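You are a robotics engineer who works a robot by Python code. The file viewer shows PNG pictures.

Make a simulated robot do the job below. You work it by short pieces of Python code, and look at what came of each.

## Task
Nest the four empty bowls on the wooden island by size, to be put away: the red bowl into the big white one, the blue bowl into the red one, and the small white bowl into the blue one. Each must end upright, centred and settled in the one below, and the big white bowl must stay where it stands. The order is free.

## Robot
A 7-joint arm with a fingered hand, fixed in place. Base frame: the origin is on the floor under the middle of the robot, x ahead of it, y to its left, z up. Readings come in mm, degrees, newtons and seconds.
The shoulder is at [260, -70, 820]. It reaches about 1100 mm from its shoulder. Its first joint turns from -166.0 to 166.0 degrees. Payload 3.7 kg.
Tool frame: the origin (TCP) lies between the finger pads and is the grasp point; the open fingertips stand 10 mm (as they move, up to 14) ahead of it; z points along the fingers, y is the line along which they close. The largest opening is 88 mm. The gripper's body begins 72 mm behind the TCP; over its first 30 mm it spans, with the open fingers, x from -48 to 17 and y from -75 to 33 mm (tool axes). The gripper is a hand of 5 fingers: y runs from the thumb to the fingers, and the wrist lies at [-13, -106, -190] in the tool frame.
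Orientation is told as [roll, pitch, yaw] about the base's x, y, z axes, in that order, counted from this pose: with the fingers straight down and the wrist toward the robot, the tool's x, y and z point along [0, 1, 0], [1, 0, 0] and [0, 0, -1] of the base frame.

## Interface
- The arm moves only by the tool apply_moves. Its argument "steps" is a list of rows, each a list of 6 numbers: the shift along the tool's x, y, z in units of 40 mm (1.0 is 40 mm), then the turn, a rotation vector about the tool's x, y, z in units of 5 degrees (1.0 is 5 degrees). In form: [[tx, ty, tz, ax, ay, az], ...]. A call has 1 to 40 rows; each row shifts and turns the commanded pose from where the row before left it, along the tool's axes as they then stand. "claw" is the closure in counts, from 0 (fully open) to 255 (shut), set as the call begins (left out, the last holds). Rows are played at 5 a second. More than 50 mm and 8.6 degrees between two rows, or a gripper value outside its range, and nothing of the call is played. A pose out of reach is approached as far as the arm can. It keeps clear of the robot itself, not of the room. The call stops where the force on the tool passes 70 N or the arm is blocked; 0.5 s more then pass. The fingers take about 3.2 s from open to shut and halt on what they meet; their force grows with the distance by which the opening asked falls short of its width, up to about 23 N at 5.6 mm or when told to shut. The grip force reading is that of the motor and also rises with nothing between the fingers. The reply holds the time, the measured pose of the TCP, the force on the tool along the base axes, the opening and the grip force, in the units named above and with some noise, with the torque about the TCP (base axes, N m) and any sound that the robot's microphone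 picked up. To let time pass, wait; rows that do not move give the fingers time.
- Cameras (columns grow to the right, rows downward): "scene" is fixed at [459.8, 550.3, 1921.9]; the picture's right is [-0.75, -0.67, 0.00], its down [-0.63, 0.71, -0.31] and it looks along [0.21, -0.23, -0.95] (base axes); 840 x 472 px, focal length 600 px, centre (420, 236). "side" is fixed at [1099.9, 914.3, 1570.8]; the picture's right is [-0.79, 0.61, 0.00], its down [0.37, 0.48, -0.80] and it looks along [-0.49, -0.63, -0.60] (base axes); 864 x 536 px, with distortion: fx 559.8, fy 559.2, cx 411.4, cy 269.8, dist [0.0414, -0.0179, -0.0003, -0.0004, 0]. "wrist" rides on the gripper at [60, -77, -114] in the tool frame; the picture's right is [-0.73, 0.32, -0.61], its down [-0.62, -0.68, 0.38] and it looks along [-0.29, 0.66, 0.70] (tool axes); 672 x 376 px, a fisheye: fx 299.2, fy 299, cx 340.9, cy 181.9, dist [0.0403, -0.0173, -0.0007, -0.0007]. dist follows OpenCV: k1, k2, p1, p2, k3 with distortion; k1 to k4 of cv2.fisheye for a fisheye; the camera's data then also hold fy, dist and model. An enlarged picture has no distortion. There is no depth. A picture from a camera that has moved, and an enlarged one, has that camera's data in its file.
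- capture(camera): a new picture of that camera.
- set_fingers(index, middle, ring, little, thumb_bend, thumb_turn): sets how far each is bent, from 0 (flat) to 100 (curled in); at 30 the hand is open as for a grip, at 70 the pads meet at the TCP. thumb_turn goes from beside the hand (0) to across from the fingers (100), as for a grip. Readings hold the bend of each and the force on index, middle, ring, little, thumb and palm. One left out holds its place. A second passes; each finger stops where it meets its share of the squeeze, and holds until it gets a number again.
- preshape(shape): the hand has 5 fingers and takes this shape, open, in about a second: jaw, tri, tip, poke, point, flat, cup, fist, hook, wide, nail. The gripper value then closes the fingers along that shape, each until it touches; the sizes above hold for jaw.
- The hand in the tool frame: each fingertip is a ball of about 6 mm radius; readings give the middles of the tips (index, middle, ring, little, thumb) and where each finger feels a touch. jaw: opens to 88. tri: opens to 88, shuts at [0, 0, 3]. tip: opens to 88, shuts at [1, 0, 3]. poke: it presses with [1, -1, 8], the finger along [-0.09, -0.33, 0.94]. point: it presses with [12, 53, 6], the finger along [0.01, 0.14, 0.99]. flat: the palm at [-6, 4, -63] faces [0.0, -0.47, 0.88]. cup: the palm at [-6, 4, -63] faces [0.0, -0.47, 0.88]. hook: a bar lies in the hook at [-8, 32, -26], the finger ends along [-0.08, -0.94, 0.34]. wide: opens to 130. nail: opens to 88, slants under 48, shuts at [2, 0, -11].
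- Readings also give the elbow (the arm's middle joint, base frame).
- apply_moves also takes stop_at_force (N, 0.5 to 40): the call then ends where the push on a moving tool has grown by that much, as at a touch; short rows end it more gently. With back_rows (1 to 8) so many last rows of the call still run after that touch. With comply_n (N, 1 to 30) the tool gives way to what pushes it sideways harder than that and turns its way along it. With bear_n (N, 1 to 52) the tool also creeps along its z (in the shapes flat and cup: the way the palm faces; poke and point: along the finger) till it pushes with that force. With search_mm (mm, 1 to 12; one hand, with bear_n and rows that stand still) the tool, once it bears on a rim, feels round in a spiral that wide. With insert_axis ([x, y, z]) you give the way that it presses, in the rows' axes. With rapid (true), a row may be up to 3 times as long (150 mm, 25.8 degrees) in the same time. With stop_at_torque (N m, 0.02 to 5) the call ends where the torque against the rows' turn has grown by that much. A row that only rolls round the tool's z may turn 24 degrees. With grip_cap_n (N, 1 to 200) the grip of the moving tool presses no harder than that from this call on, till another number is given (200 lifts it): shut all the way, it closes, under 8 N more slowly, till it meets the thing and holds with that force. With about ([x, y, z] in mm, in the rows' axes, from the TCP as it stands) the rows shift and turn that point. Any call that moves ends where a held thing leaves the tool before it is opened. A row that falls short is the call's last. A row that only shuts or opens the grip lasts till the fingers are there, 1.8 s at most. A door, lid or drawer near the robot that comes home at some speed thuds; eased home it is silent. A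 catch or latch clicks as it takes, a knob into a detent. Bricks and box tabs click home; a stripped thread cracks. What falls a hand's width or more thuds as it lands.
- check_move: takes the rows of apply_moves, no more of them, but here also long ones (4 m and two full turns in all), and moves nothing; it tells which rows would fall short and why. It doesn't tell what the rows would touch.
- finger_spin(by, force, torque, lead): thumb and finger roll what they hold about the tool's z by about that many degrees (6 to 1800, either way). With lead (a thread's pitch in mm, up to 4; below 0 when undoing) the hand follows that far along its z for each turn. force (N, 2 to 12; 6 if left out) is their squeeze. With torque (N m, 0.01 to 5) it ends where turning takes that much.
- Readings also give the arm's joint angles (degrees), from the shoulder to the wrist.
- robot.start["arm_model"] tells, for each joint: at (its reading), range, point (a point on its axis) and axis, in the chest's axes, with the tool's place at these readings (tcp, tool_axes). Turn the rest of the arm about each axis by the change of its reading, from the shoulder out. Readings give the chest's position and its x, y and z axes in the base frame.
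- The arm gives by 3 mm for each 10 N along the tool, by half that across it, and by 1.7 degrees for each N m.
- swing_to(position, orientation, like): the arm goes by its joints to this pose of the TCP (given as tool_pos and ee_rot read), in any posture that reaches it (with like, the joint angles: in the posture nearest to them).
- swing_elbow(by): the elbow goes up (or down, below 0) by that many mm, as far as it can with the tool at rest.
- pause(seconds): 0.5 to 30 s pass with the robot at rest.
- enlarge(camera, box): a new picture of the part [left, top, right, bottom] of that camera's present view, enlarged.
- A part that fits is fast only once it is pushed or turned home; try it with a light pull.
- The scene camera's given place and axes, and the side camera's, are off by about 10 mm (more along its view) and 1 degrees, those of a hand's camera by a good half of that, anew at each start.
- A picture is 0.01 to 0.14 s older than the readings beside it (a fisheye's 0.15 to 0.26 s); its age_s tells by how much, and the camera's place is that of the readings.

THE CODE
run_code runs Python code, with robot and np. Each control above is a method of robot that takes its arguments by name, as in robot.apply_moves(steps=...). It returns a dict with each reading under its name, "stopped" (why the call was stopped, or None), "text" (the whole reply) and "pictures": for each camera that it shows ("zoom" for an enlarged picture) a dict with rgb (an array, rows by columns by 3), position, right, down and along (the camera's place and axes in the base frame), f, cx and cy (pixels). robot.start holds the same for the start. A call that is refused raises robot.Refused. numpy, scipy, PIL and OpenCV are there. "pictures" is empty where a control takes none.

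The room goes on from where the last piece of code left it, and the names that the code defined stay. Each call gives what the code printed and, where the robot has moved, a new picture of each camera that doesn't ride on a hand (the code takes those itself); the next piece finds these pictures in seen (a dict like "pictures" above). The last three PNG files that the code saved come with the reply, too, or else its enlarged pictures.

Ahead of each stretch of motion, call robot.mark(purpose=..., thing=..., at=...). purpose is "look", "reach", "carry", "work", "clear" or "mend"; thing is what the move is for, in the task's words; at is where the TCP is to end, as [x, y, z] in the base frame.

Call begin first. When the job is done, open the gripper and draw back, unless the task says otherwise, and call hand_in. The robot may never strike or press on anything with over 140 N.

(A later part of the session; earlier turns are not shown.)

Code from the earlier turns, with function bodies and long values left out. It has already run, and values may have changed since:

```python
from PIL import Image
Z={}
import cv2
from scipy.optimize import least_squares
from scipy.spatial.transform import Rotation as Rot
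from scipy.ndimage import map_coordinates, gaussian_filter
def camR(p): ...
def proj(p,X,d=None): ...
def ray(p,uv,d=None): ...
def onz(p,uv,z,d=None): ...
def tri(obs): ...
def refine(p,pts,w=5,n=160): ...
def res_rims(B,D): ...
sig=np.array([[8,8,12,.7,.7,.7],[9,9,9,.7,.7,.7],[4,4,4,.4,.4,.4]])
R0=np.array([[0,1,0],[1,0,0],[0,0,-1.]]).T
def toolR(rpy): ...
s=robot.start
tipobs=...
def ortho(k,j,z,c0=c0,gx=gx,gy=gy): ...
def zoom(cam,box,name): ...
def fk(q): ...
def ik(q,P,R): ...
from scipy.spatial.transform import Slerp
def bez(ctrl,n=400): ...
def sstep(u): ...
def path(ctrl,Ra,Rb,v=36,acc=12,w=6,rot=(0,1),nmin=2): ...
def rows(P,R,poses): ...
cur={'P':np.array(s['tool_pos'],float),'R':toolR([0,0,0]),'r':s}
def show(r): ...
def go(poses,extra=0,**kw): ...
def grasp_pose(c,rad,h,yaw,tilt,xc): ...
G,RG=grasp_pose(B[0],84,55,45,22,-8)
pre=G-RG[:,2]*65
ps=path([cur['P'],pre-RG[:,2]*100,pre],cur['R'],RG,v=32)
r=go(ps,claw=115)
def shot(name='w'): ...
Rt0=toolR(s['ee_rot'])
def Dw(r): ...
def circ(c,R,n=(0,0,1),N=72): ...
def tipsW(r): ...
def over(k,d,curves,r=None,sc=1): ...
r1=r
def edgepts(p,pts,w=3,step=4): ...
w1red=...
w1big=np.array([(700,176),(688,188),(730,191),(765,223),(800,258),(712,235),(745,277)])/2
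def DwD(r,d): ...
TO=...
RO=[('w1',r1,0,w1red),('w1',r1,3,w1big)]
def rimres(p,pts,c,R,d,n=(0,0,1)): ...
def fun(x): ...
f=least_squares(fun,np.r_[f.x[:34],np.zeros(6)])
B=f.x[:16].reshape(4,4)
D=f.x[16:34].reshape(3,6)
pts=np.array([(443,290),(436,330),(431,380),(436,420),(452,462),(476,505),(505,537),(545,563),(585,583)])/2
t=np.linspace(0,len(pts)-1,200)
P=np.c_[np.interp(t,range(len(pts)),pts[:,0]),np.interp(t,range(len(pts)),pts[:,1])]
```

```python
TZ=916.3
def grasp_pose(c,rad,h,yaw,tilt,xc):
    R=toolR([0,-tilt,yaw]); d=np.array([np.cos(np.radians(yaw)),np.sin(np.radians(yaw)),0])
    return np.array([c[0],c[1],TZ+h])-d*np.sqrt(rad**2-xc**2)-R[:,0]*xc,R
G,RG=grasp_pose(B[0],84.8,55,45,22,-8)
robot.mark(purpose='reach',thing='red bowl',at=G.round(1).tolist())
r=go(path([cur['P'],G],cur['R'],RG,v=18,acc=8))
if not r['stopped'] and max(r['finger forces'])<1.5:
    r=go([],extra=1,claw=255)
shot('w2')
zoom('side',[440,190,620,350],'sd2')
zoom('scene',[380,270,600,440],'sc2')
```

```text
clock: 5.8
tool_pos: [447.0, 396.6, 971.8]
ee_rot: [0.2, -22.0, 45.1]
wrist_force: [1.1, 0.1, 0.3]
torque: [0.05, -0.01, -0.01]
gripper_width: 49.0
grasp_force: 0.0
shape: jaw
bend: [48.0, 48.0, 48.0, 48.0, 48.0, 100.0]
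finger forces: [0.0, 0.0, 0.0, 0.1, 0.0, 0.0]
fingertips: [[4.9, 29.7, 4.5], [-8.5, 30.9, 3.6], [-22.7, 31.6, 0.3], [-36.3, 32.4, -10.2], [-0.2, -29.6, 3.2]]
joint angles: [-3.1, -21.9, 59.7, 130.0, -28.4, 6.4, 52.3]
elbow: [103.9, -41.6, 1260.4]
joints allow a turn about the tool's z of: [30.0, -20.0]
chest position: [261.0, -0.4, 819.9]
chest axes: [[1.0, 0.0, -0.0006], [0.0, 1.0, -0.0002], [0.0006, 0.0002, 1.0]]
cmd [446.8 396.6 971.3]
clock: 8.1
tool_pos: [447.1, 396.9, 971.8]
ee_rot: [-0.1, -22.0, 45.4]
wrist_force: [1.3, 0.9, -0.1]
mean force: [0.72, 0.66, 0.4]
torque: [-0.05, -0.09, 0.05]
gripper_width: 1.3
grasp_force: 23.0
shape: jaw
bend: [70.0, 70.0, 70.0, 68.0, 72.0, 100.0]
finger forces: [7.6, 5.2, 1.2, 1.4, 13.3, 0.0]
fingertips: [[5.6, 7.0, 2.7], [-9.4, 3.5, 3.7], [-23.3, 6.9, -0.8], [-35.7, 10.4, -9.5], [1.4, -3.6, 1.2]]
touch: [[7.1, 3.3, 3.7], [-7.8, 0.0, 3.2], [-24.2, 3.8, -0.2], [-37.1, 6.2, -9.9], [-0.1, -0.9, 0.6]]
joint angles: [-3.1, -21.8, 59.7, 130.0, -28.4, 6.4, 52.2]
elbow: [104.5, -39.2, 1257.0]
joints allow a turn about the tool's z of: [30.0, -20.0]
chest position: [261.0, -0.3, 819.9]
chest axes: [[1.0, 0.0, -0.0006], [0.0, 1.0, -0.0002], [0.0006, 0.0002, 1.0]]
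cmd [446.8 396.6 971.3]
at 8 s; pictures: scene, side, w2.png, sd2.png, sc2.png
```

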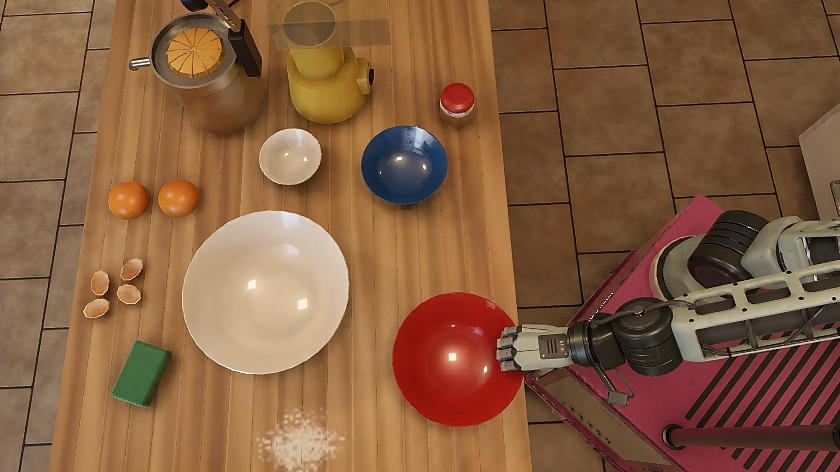

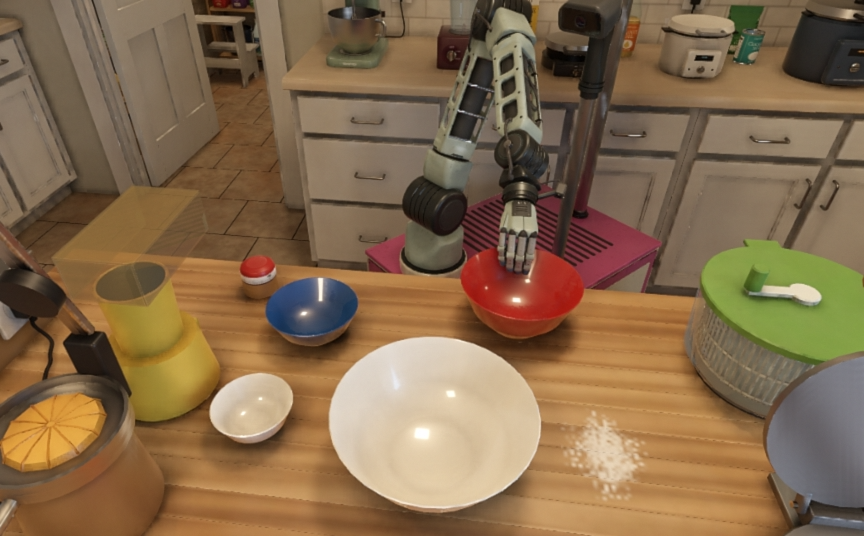

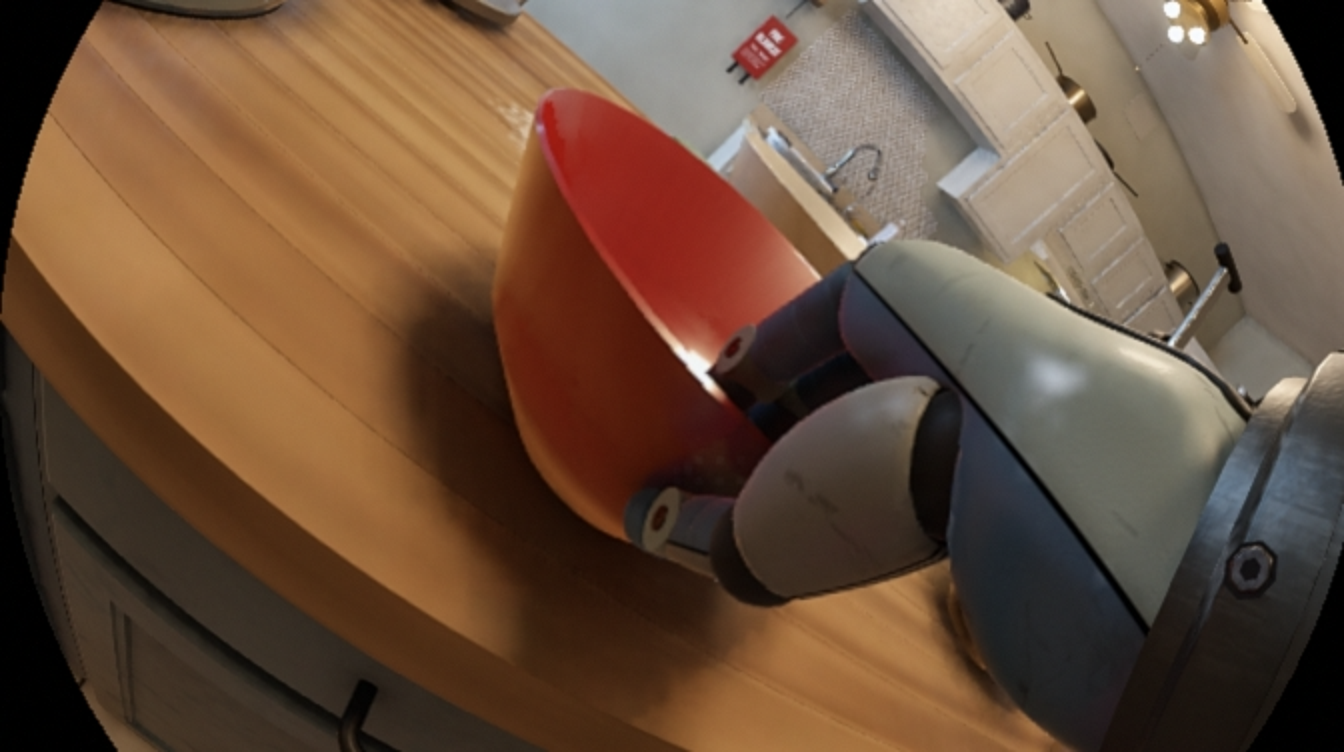

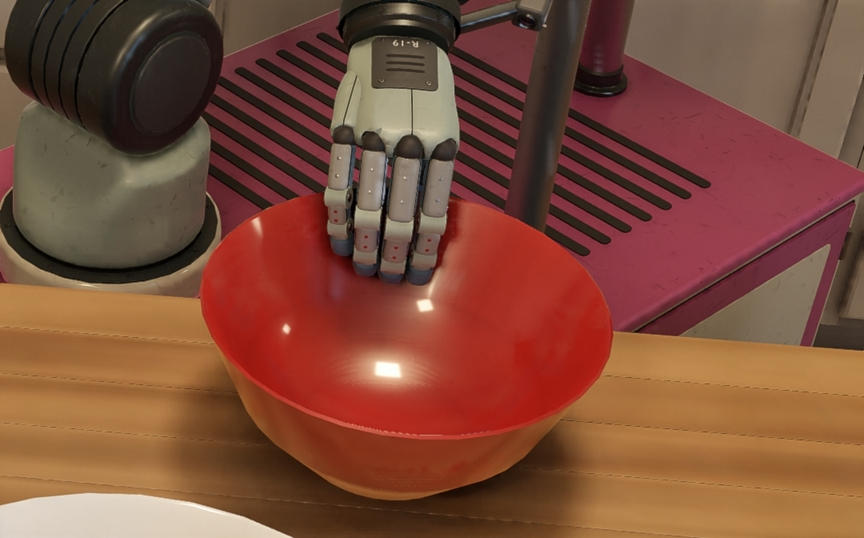

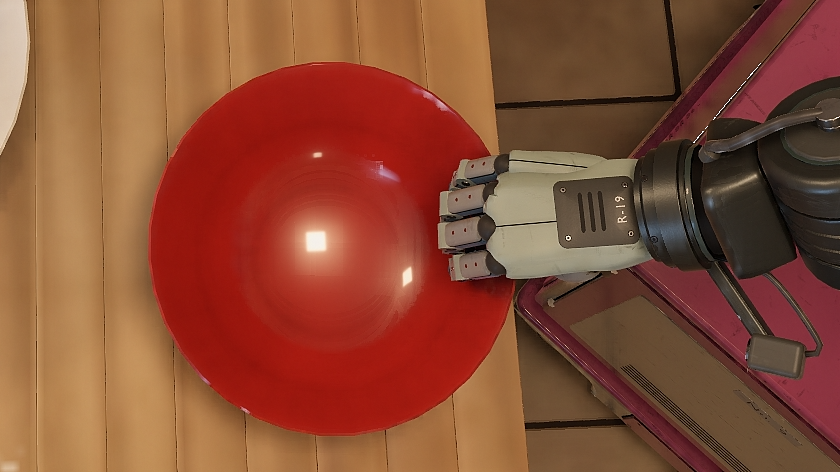

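```python
Gp,_=grasp_pose(B[3],84.8,65,45,22,-8)
robot.mark(purpose='carry',thing='red bowl',at=Gp.round(1).tolist())
P0=cur['P'].copy()
r=go(path([P0,P0+[0,0,30],P0+[6,5,55]],cur['R'],toolR([0,-27,45]),v=9,acc=3),extra=2)
shot('w3')
zoom('side',[440,170,620,350],'sd3')
zoom('scene',[370,270,600,450],'sc3')
```

```text
clock: 10.6
tool_pos: [451.8, 402.5, 1025.6]
ee_rot: [0.3, -26.9, 45.0]
wrist_force: [0.6, -0.6, -5.1]
mean force: [0.56, 0.05, -5.27]
torque: [-0.16, 0.36, -0.03]
gripper_width: 0.0
grasp_force: 23.0
shape: jaw
bend: [70.0, 71.0, 71.0, 70.0, 71.0, 100.0]
finger forces: [15.5, 5.4, 0.9, 0.6, 23.0, 0.0]
fingertips: [[1.9, 6.8, 2.9], [-9.0, 1.7, 3.5], [-21.9, 3.5, -0.8], [-35.0, 9.7, -9.9], [1.4, -3.6, 1.2]]
touch: [[3.2, 4.4, 2.3], [-6.9, -0.1, 2.2], [-22.9, -0.1, -2.3], [-35.9, 4.6, -11.5], [0.3, -0.3, 2.3]]
joint angles: [-7.7, -23.1, 53.7, 126.2, -27.8, 7.9, 50.4]
elbow: [100.1, -58.9, 1257.8]
joints allow a turn about the tool's z of: [30.0, -20.0]
chest position: [261.1, -0.3, 819.9]
chest axes: [[1.0, 0.0, -0.0007], [0.0, 1.0, -0.0002], [0.0007, 0.0002, 1.0]]
cmd [ 452.8  401.6 1026.3]
at 11 s; pictures: scene, side, w3.png, sd3.png, sc3.png
```

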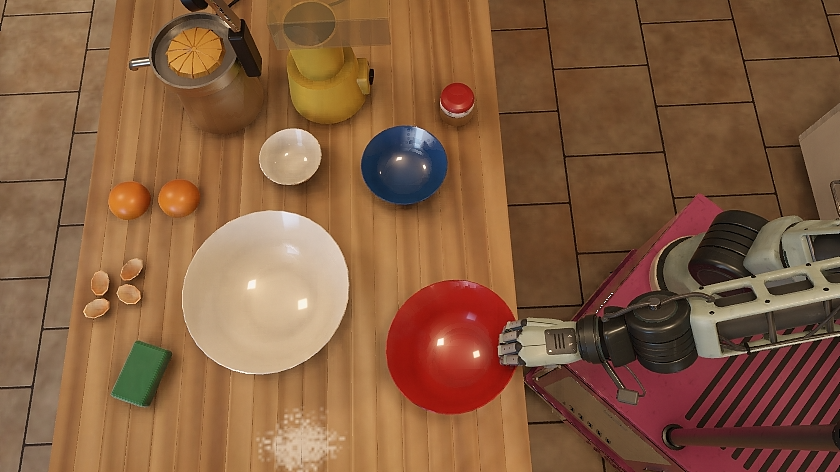

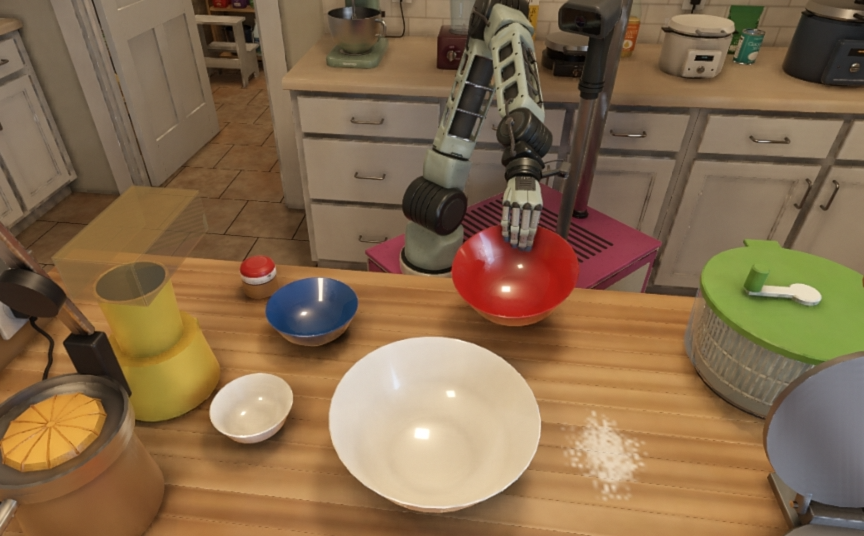

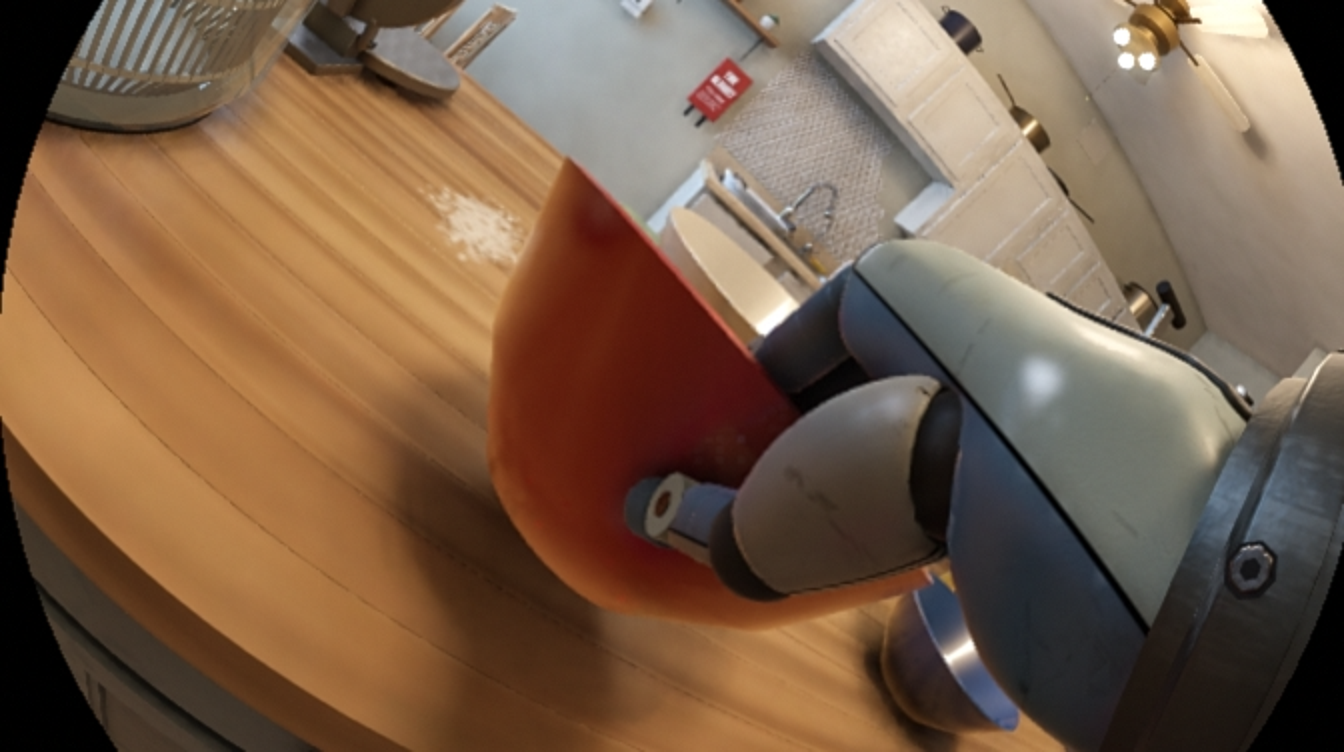

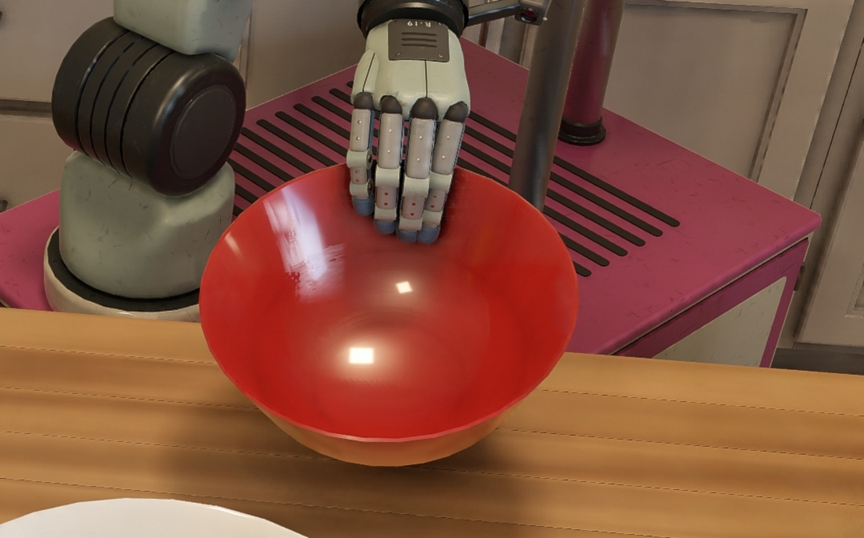

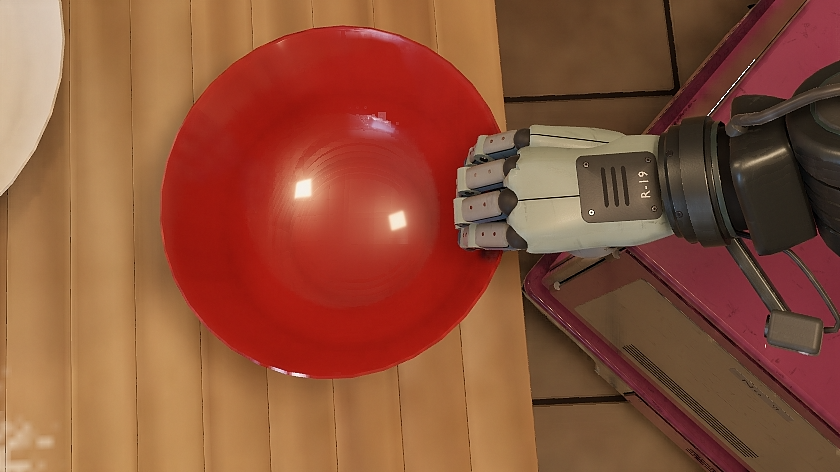

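```python
def fitrim(obs,R,c0,n0=(0,0),fixR=True):
    def f(x):
        return np.concatenate([rimres(Z[k],pts,x[:3],R,d,(x[3],x[4],1))*np.linalg.norm(x[:3]-Z[k]['position'])/Z[k]['f'] for k,d,pts in obs])
    o=least_squares(f,[*c0,*n0],loss='soft_l1',f_scale=.4,x_scale=[1,1,1,.01,.01]); n=np.array([*o.x[3:],1]);n/=np.linalg.norm(n)
    print('rim',o.x[:3].round(1),'n',n.round(3),'tilt',round(np.degrees(np.arccos(n[2])),1),'az',round(np.degrees(np.arctan2(n[1],n[0]))),'res',np.median(abs(o.fun)).round(2))
    return o.x[:3],n
a=edgepts(Z['sd3'],[(335,166),(290,181),(245,212),(212,255),(200,305),(212,352),(250,397),(310,429),(380,442),(450,432),(510,407),(555,362),(578,305),(568,248),(530,202),(470,171)],4)
b=edgepts(Z['sc3'],[(492,115),(455,68),(405,37),(345,26),(280,37),(220,72),(180,130),(161,205),(175,280),(215,338),(270,370),(330,378),(395,367),(450,332),(490,282)],4)
c,n=fitrim([('sd3',D[1],a),('sc3',D[0],b)],100,[525,455,1040],(.2,.2))
HB={'red':90,'blue':60,'small':50,'big':100}
prof={'red':[(0,0),(45,0),(80,40),(100,90)],'blue':[(0,0),(33.7,0),(60,27),(75,60)],'small':[(0,0),(24.8,0),(44,22.5),(55,50)],'big':[(0,0),(58.5,0),(104,45),(130,100)]}
def bowlpts(name,c,n):
    pr=np.array(prof[name][1:],float); hs=np.unique(np.r_[np.linspace(0,HB[name],12),pr[:,1]])
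    return np.concatenate([circ(c-n*(HB[name]-h),np.interp(h,pr[:,1],pr[:,0]),n,48) for h in hs])
X=bowlpts('red',c,n); print('foot',(c-90*n).round(1),'lowest',X[np.argmin(X[:,2])].round(1))
Rm=toolR(r['ee_rot']);Pm=np.array(r['tool_pos']); cT=(c-Pm)@Rm;nT=n@Rm; print(cT.round(1),nT.round(3))
Cr=(circ(c,100,n,720)-Pm)@Rm; Cr=Cr[Cr[:,1]<60]; print('rim at x=0',Cr[np.argmin(abs(Cr[:,0]))].round(1))
# thumb joints from the wrist picture (in the plane x=0..7)
for nm,uv,x in (('IPpin',(663,503),8),('MCP',(755,550),0),('tip',(655,510),1.4),('MCP back',(748,598),0),('meta back',(850,590),0),('IP back',(668,548),0)):
    o,v=ray(Z['w3'],np.array(uv)/2,Dw(r)); o=(o-Pm)@Rm; v=v[0]@Rm; print(nm,(o+v*(x-o[0])/v[0]).round(1))
```

```text
rim [ 529.9  445.1 1039.2] n [0.252 0.059 0.966] tilt 15.0 az 13 res 0.37
foot [507.2 439.8 952.3] lowest [549.1 451.4 940.6]
[-25.2  82.2  26.3] [-0.132  0.633 -0.763]
rim at x=0 [  0.2  10.  -38. ]
IPpin [  8.  -10.3 -12.8]
MCP [  0.  -21.7 -36.9]
tip [ 1.4 -4.3  2.3]
MCP back [  0.  -31.5 -38.8]
meta back [ -0.  -33.1 -60.3]
IP back [  0.  -15.9  -7.7]
at 11 s; pictures: none, as the robot has not moved
```

```python
inner={'big':[(0,10),(56,10),(101,46.5),(127,100),(130,100)],'red':[(0,9),(43,9),(77.5,41.5),(97.3,90),(100,90)],'blue':[(0,6),(32,6),(58,28),(72.5,60),(75,60)]}
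def pdist(Q,poly):
    A=np.array(poly[:-1],float);Bv=np.diff(np.array(poly,float),axis=0); dd=Q[:,None]-A[None]; t=np.clip((dd*Bv).sum(2)/(Bv**2).sum(1),0,1)
    return np.linalg.norm(dd-t[...,None]*Bv,axis=2).min(1)
def clear(X,name,c,z0):
    Q=np.c_[np.linalg.norm(X[:,:2]-np.array(c[:2]),axis=1),X[:,2]-z0]; poly=inner[name]+prof[name][::-1][1:]
    d=pdist(Q,poly); pi=np.array(inner[name],float)
    under=(Q[:,0]<pi[-1,0])&(Q[:,1]<np.interp(Q[:,0],pi[:,0],pi[:,1]))
    return np.where(under,-d,d)
th=np.array([[1.4,-3.6,1.2,6.5],[1,-10.3,-12.8,7.5],[0.5,-17,-27,7.5],[0,-21.7,-37,10],[0,-22,-58,12.5],[0,-22,-78,12]])
TH=np.concatenate([np.linspace(th[i],th[i+1],5) for i in range(len(th)-1)])
def thumbclear(P,R,name,c,z0): return (clear(P+TH[:,:3]@R.T,name,c,z0)-TH[:,3]).min()
def place_pose(name,cT,nT,tc,zf,psi,alpha,beta=0,off=0):
    """bowl resting on its far foot edge, tilted by alpha; the hand pivoted back in the pinch by beta"""
    u=np.array([np.cos(np.radians(psi)),np.sin(np.radians(psi)),0]);zz=np.array([0,0,1.]);t=np.cross(zz,u)
    uT=cT-nT*(cT@nT);uT/=np.linalg.norm(uT)
    Rl=np.array([u,t,zz]).T@np.array([uT,np.cross(nT,uT),nT])
    foot=np.array([tc[0],tc[1],zf])+u*off; cl=foot+zz*HB[name]; Pl=cl-Rl@cT; e=foot+u*prof[name][1][0]
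    Ra=Rot.from_rotvec(t*np.radians(alpha)).as_matrix(); Rb=Rot.from_rotvec(t*np.radians(beta)).as_matrix()
    return e+Ra@(Pl-e),Rb@Ra@Rl,e+Ra@(cl-e),Ra@zz
def rpy(R): return Rot.from_matrix(R@R0.T).as_euler('xyz',degrees=True).round(1)
for al,be in ((12,0),(10,0),(8,0),(6,0),(6,8),(4,14),(2,20),(0,18),(0,22),(0,26),(0,30)):
    P,R,cc,nn=place_pose('red',cT,nT,B[3],TZ+10,28,al,be)
    X=bowlpts('red',cc,nn); X=X[(X-cc)@nn>-70]
    Q=P+TH[:,:3]@R.T-(cc-90*nn); hq=Q@nn; own=(pdist(np.c_[np.linalg.norm(Q-hq[:,None]*nn,axis=1),hq],prof['red'])-TH[:,3])[5:].min()
    print(al,be,P.round(1),rpy(R),'wall',clear(X,'big',B[3],TZ).min().round(1),'thumb',thumbclear(P,R,'big',B[3],TZ).round(1),'own',own.round(1))
Pt_,Rt_,_,_=place_pose('red',cT,nT,B[3],TZ+10,28,9)
H=Pt_+[0,0,25]; P0=cur['P']
ps=path([P0,P0+[0,0,120],P0+[60,25,140],H+[-40,-15,150],H+[0,0,110],H],cur['R'],Rt_,v=22,acc=5,rot=(0,.7))
print(len(ps),[round(float(clear(bowlpts('red',p+R@cT,R@nT),'big',B[3],TZ).min())) for p,R in ps],max(p[2] for p,R in ps))
print(robot.check_move(steps=rows(cur['P'],cur['R'],ps))['text'])
```

```text
12 0 [ 740.3  540.9 1006.4] [ -5.1 -27.9  46.1] wall 2.7 thumb 15.6 own 3.3
10 0 [ 737.9  539.6 1002.4] [ -5.8 -29.8  46.5] wall 6.2 thumb 9.4 own 3.3
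8 0 [735.6 538.4 998.3] [ -6.5 -31.7  46.8] wall 7.9 thumb 3.3 own 3.3
6 0 [733.5 537.2 994.1] [ -7.3 -33.6  47.3] wall 9.1 thumb -3.1 own 3.3
6 8 [733.5 537.2 994.1] [ -4.4 -26.   45.8] wall 9.1 thumb 3.8 own 1.9
4 14 [731.5 536.1 989.8] [ -3.  -22.2  45.3] wall 10.2 thumb 2.9 own 0.7
2 20 [729.6 535.1 985.4] [ -1.8 -18.4  44.8] wall 11.3 thumb 2.1 own -0.6
0 18 [727.8 534.2 981. ] [ -3.  -22.2  45.3] wall 12.5 thumb -5.0 own -0.1
0 22 [727.8 534.2 981. ] [ -1.8 -18.4  44.8] wall 12.5 thumb -1.6 own -1.0
0 26 [727.8 534.2 981. ] [ -0.6 -14.6  44.5] wall 12.5 thumb 1.1 own -2.0
0 30 [727.8 534.2 981. ] [  0.6 -10.7  44.2] wall 12.5 thumb 4.0 own -3.0
26 [73, 73, 75, 79, 86, 87, 84, 80, 76, 69, 61, 58, 61, 64, 66, 66, 64, 63, 65, 68, 59, 43, 32, 25, 21, 20] 1152.374935418923
every row is in reach
fingertips at the last pose, as now bent (base frame): [[740.0, 546.0, 1026.0], [744.0, 535.0, 1025.0], [753.0, 525.0, 1030.0], [761.0, 517.0, 1042.0], [733.0, 538.0, 1023.0]]
at 11 s; pictures: scene, side
```

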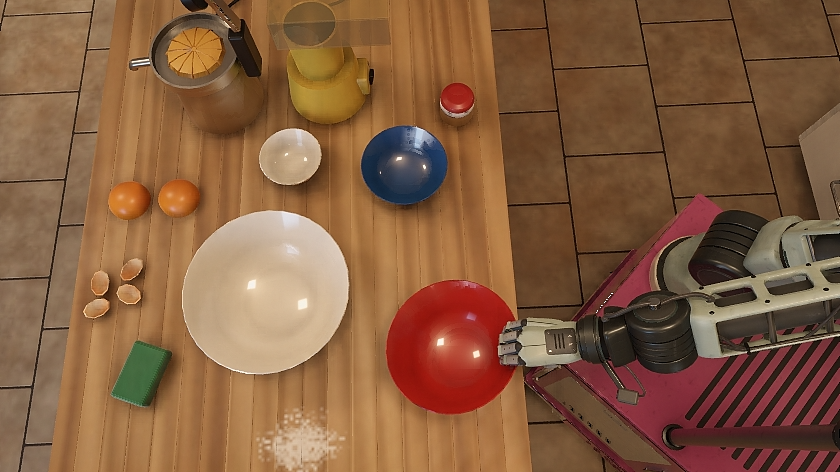

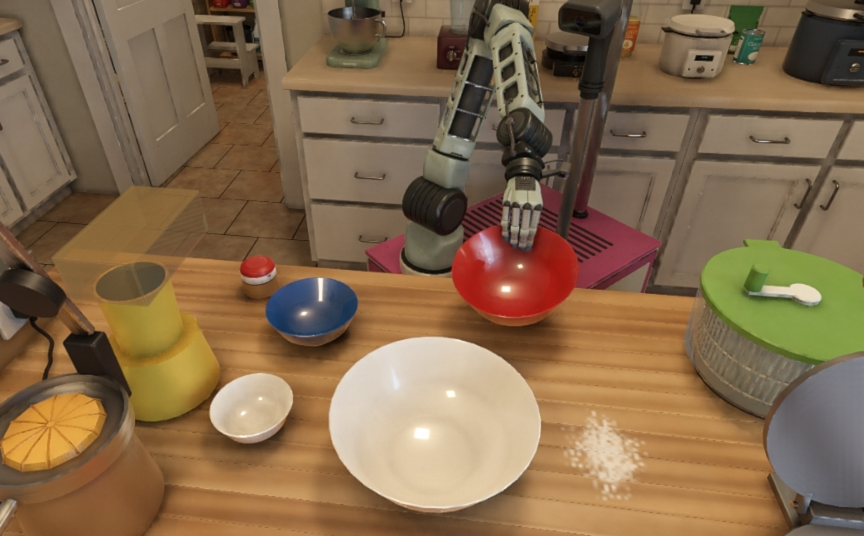

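```python
ps=path([P0,P0+[0,0,90],P0+[70,30,125],H+[-50,-20,135],H+[0,0,95],H],cur['R'],Rt_,v=22,acc=5,rot=(0,.7))
print([round(float(clear(bowlpts('red',p+R@cT,R@nT),'big',B[3],TZ).min())) for p,R in ps])
robot.mark(purpose='carry',thing='red bowl',at=[727.8,534.2,981.0])
r=go(ps,extra=2)
shot('w4')
zoom('side',[320,270,560,520],'sd4')
zoom('scene',[165,195,385,390],'sc4')
```

```text
[73, 73, 74, 76, 77, 73, 66, 61, 54, 45, 41, 45, 49, 51, 51, 50, 53, 60, 62, 46, 33, 26, 21, 20]
clock: 16.7
tool_pos: [736.1, 538.6, 1025.7]
ee_rot: [-5.7, -30.5, 46.6]
wrist_force: [-0.2, -1.3, -4.4]
mean force: [0.11, 0.0, -4.78]
torque: [-0.19, 0.32, -0.03]
gripper_width: 0.0
grasp_force: 22.6
shape: jaw
bend: [70.0, 71.0, 71.0, 68.0, 70.0, 100.0]
finger forces: [15.3, 2.9, 1.1, 3.6, 23.7, 0.0]
fingertips: [[6.2, 6.9, 3.2], [-9.0, 1.7, 3.5], [-22.9, 5.5, -0.1], [-34.6, 11.4, -10.0], [0.7, -5.4, 2.2]]
touch: [[7.0, 4.2, 1.9], [-8.0, -0.2, 1.8], [-23.9, 1.1, -2.7], [-36.6, 7.0, -12.0], [-1.9, -2.4, 2.9]]
joint angles: [-16.4, 25.3, 51.9, 93.5, -98.5, 29.0, 83.3]
elbow: [465.6, 24.3, 1231.2]
joints allow a turn about the tool's z of: [150.0, -20.0]
chest position: [260.4, 0.5, 820.7]
chest axes: [[1.0, 0.0, -0.0012], [0.0, 1.0, -0.0005], [0.0012, 0.0005, 1.0]]
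cmd [ 736.8  539.  1025.3]
at 17 s; pictures: scene, side, w4.png, sd4.png, sc4.png
```

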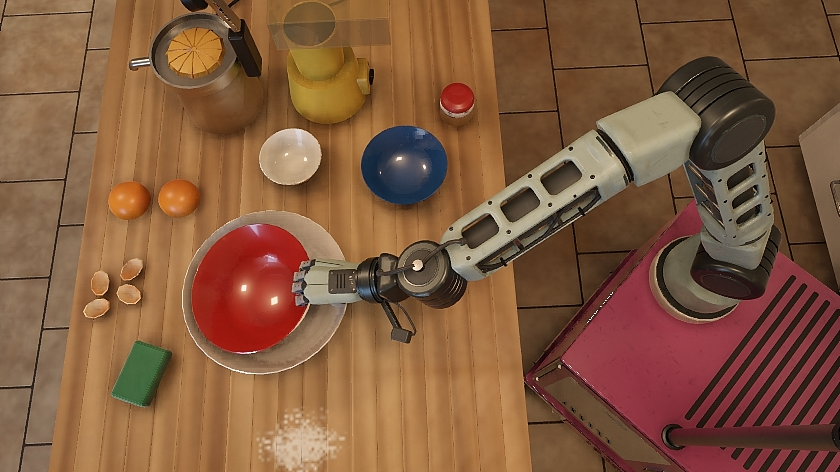

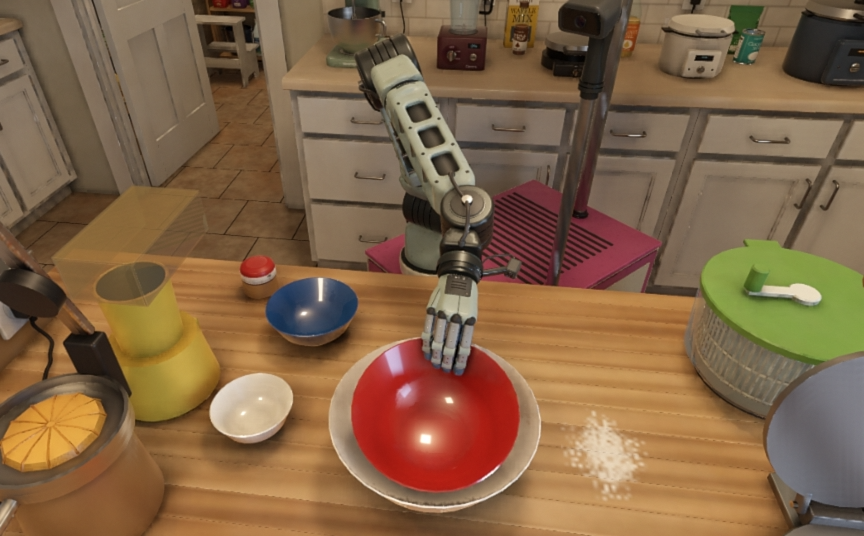

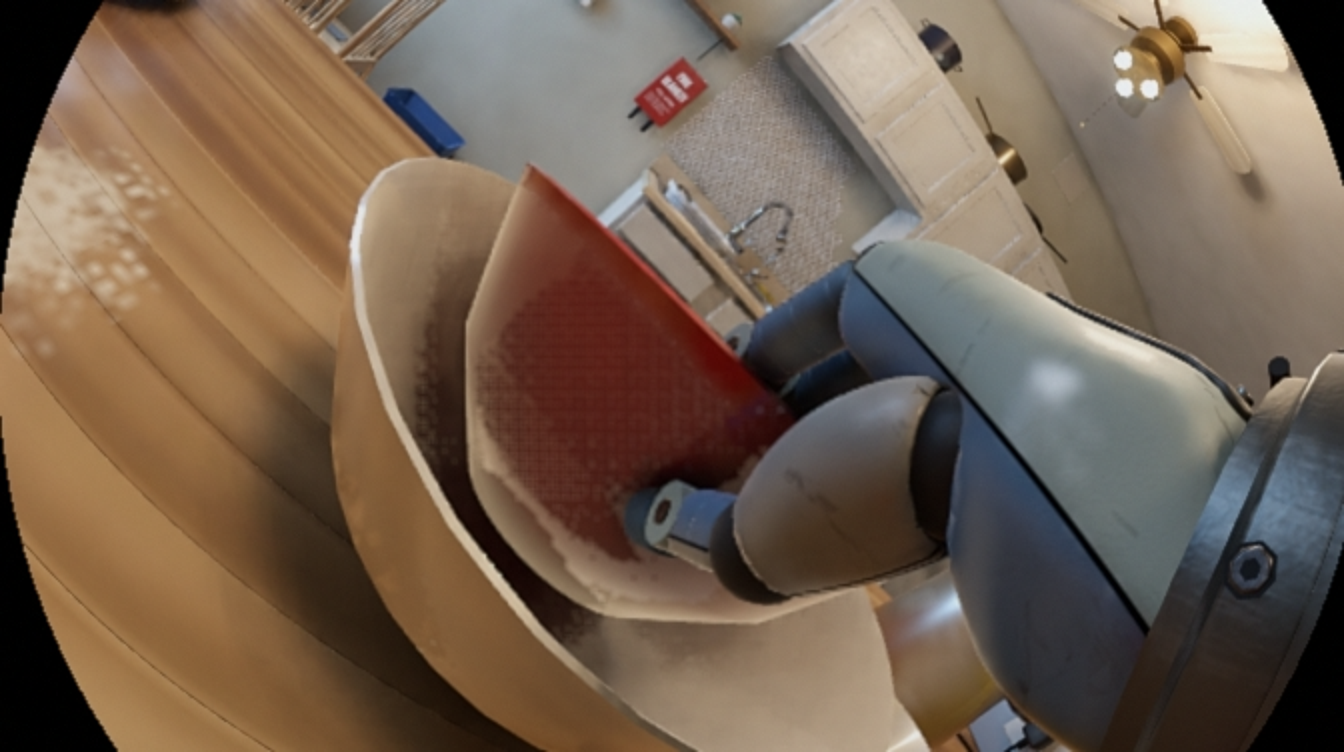

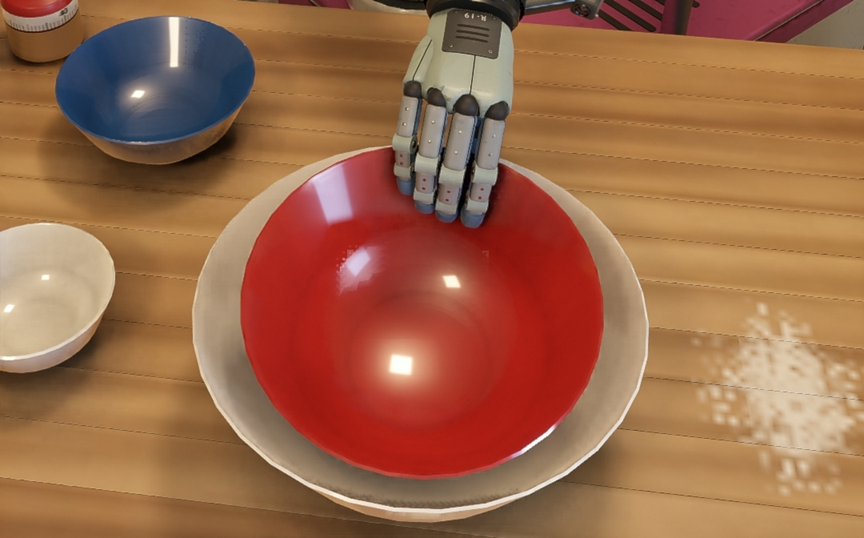

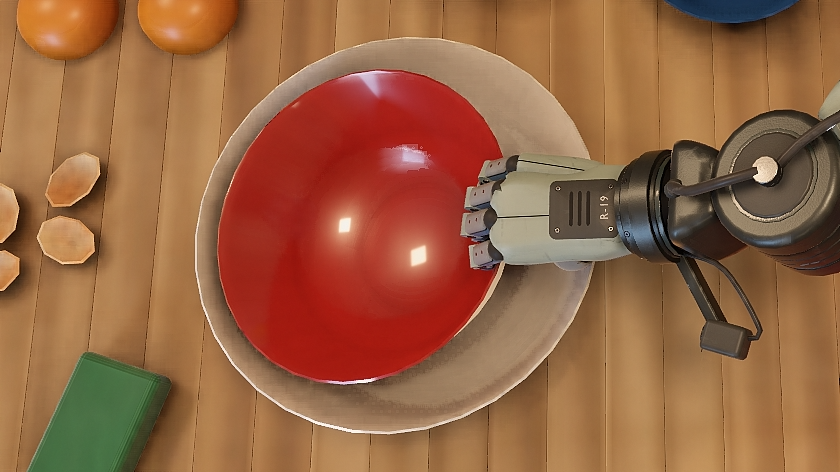

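```python
a=edgepts(Z['sd4'],[(385,147),(335,162),(285,198),(252,248),(241,305),(253,368),(292,425),(350,464),(420,479),(490,468),(575,402),(603,325),(592,255),(555,200),(508,166)],4)
b=edgepts(Z['sc4'],[(498,148),(475,110),(435,81),(380,70),(320,83),(265,126),(230,185),(218,250),(232,312),(270,358),(315,380),(390,375),(440,347)],4)
c,n=fitrim([('sd4',D[1],a),('sc4',D[0],b)],100,[815,580,1045],(.2,.2))
def inhand(name,c,n,r):
    X=bowlpts(name,c,n); print('foot',(c-HB[name]*n).round(1),'lowest',X[np.argmin(X[:,2])].round(1))
    Rm=toolR(r['ee_rot']);Pm=np.array(r['tool_pos']); cT=(c-Pm)@Rm;nT=n@Rm; print(cT.round(1),nT.round(3))
    Cr=(circ(c,prof[name][-1][0],n,720)-Pm)@Rm; Cr=Cr[Cr[:,1]<cT[1]]; print('rim at x=0',Cr[np.argmin(abs(Cr[:,0]))].round(1),'depth',(cT@nT).round(1))
    return cT,nT
print('depth before',cT@nT)
cT,nT=inhand('red',c,n,r)
for al,be in ((12,0),(10,0),(8,0),(6,0),(6,8),(4,14),(2,20),(0,18),(0,22),(0,26),(0,30)):
    P,R,cc,nn=place_pose('red',cT,nT,B[3],TZ+10,33,al,be)
    X=bowlpts('red',cc,nn); X=X[(X-cc)@nn>-70]
    print(al,be,P.round(1),rpy(R),'wall',clear(X,'big',B[3],TZ).min().round(1),'thumb',thumbclear(P,R,'big',B[3],TZ).round(1))
over('w4',Dw(r),[circ(B[3],130),circ(c,100,n)],r,2)
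```

```text
rim [ 811.   585.7 1041.4] n [0.142 0.15  0.979] tilt 11.9 az 47 res 0.23
depth before 35.291024530857804
foot [798.2 572.2 953.3] lowest [829.  603.7 944.1]
[-19.   81.8  32. ] [-0.073  0.674 -0.735]
rim at x=0 [  0.3  10.4 -35.4] depth 33.0
12 0 [ 743.1  535.5 1008.8] [ -2.  -30.8  46.1] wall 2.7 thumb 14.7
10 0 [ 740.7  534.  1004.7] [ -2.6 -32.7  46.4] wall 6.2 thumb 8.4
8 0 [ 738.5  532.5 1000.6] [ -3.1 -34.7  46.7] wall 7.9 thumb 2.3
6 0 [736.4 531.2 996.4] [ -3.7 -36.6  47.1] wall 9.1 thumb -4.3
6 8 [736.4 531.2 996.4] [ -1.5 -28.8  45.9] wall 9.1 thumb 2.3
4 14 [734.4 529.9 992.1] [ -0.5 -24.9  45.4] wall 10.2 thumb 1.2
2 20 [732.5 528.7 987.7] [  0.4 -21.   45.1] wall 11.3 thumb 0.3
0 18 [730.8 527.5 983.3] [ -0.5 -24.9  45.4] wall 12.5 thumb -7.1
0 22 [730.8 527.5 983.3] [  0.4 -21.   45.1] wall 12.5 thumb -3.7
0 26 [730.8 527.5 983.3] [  1.2 -17.1  44.8] wall 12.5 thumb -0.6
0 30 [730.8 527.5 983.3] [  2.1 -13.2  44.6] wall 12.5 thumb 2.2
at 17 s; pictures: w4_o.png
```

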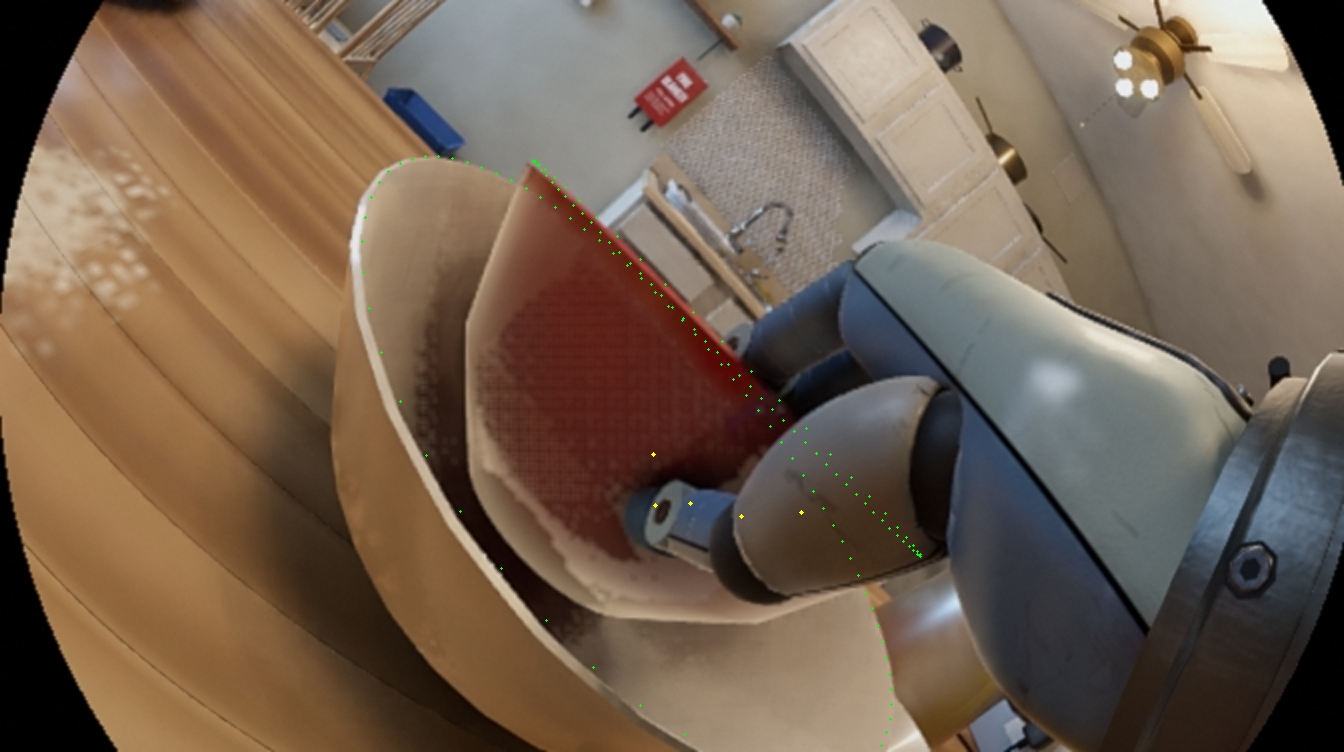

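```python
pp=lambda al,be,zf=TZ+10:place_pose('red',cT,nT,B[3],zf,33,al,be)[:2]
P1,R1=pp(11,0)
sp=Slerp([0,1],Rot.from_matrix([cur['R'],R1])); P0=cur['P']
ps=[]
for u,w in ((.12,.3),(.35,.7),(.6,1),(.82,1),(1,1)):
    p=P0+(P1-P0)*[w,w,u]; ps.append((p,sp(w).as_matrix()))
ps+=[pp(9.8,2),pp(8.6,5),pp(7.4,8.5),pp(6.2,12),pp(5.4,15),pp(5,16)]
r=go(ps,extra=2,stop_at_force=7)
shot('w5')
zoom('side',[320,270,560,520],'sd5')
zoom('scene',[165,195,385,390],'sc5')
```

```text
clock: 19.4
tool_pos: [735.5, 531.6, 996.9]
ee_rot: [0.2, -22.4, 45.0]
wrist_force: [-1.2, 0.0, -1.1]
mean force: [-0.74, -0.36, -1.15]
torque: [-0.03, -0.05, 0.04]
gripper_width: 0.0
grasp_force: 23.3
shape: jaw
bend: [69.0, 71.0, 71.0, 70.0, 71.0, 100.0]
finger forces: [10.7, 4.5, 1.1, 1.2, 18.4, 0.1]
fingertips: [[4.1, 7.2, 3.7], [-9.2, 3.4, 3.7], [-22.8, 4.8, -1.4], [-34.1, 8.4, -10.7], [0.0, -4.7, 2.3]]
touch: [[5.4, 4.2, 2.9], [-6.9, 0.1, 3.2], [-24.2, -0.3, -0.8], [-34.9, 4.0, -12.0], [-1.3, -1.2, 1.8]]
joint angles: [-13.3, 27.9, 55.0, 92.2, -80.9, 28.0, 68.9]
elbow: [483.8, 19.6, 1219.9]
joints allow a turn about the tool's z of: [150.0, -150.0]
chest position: [260.3, 0.4, 820.8]
chest axes: [[1.0, 0.0, -0.0011], [0.0, 1.0, -0.0004], [0.0011, 0.0004, 1.0]]
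cmd [735.4 530.5 994.3]
at 19 s; pictures: scene, side, w5.png, sd5.png, sc5.png
```

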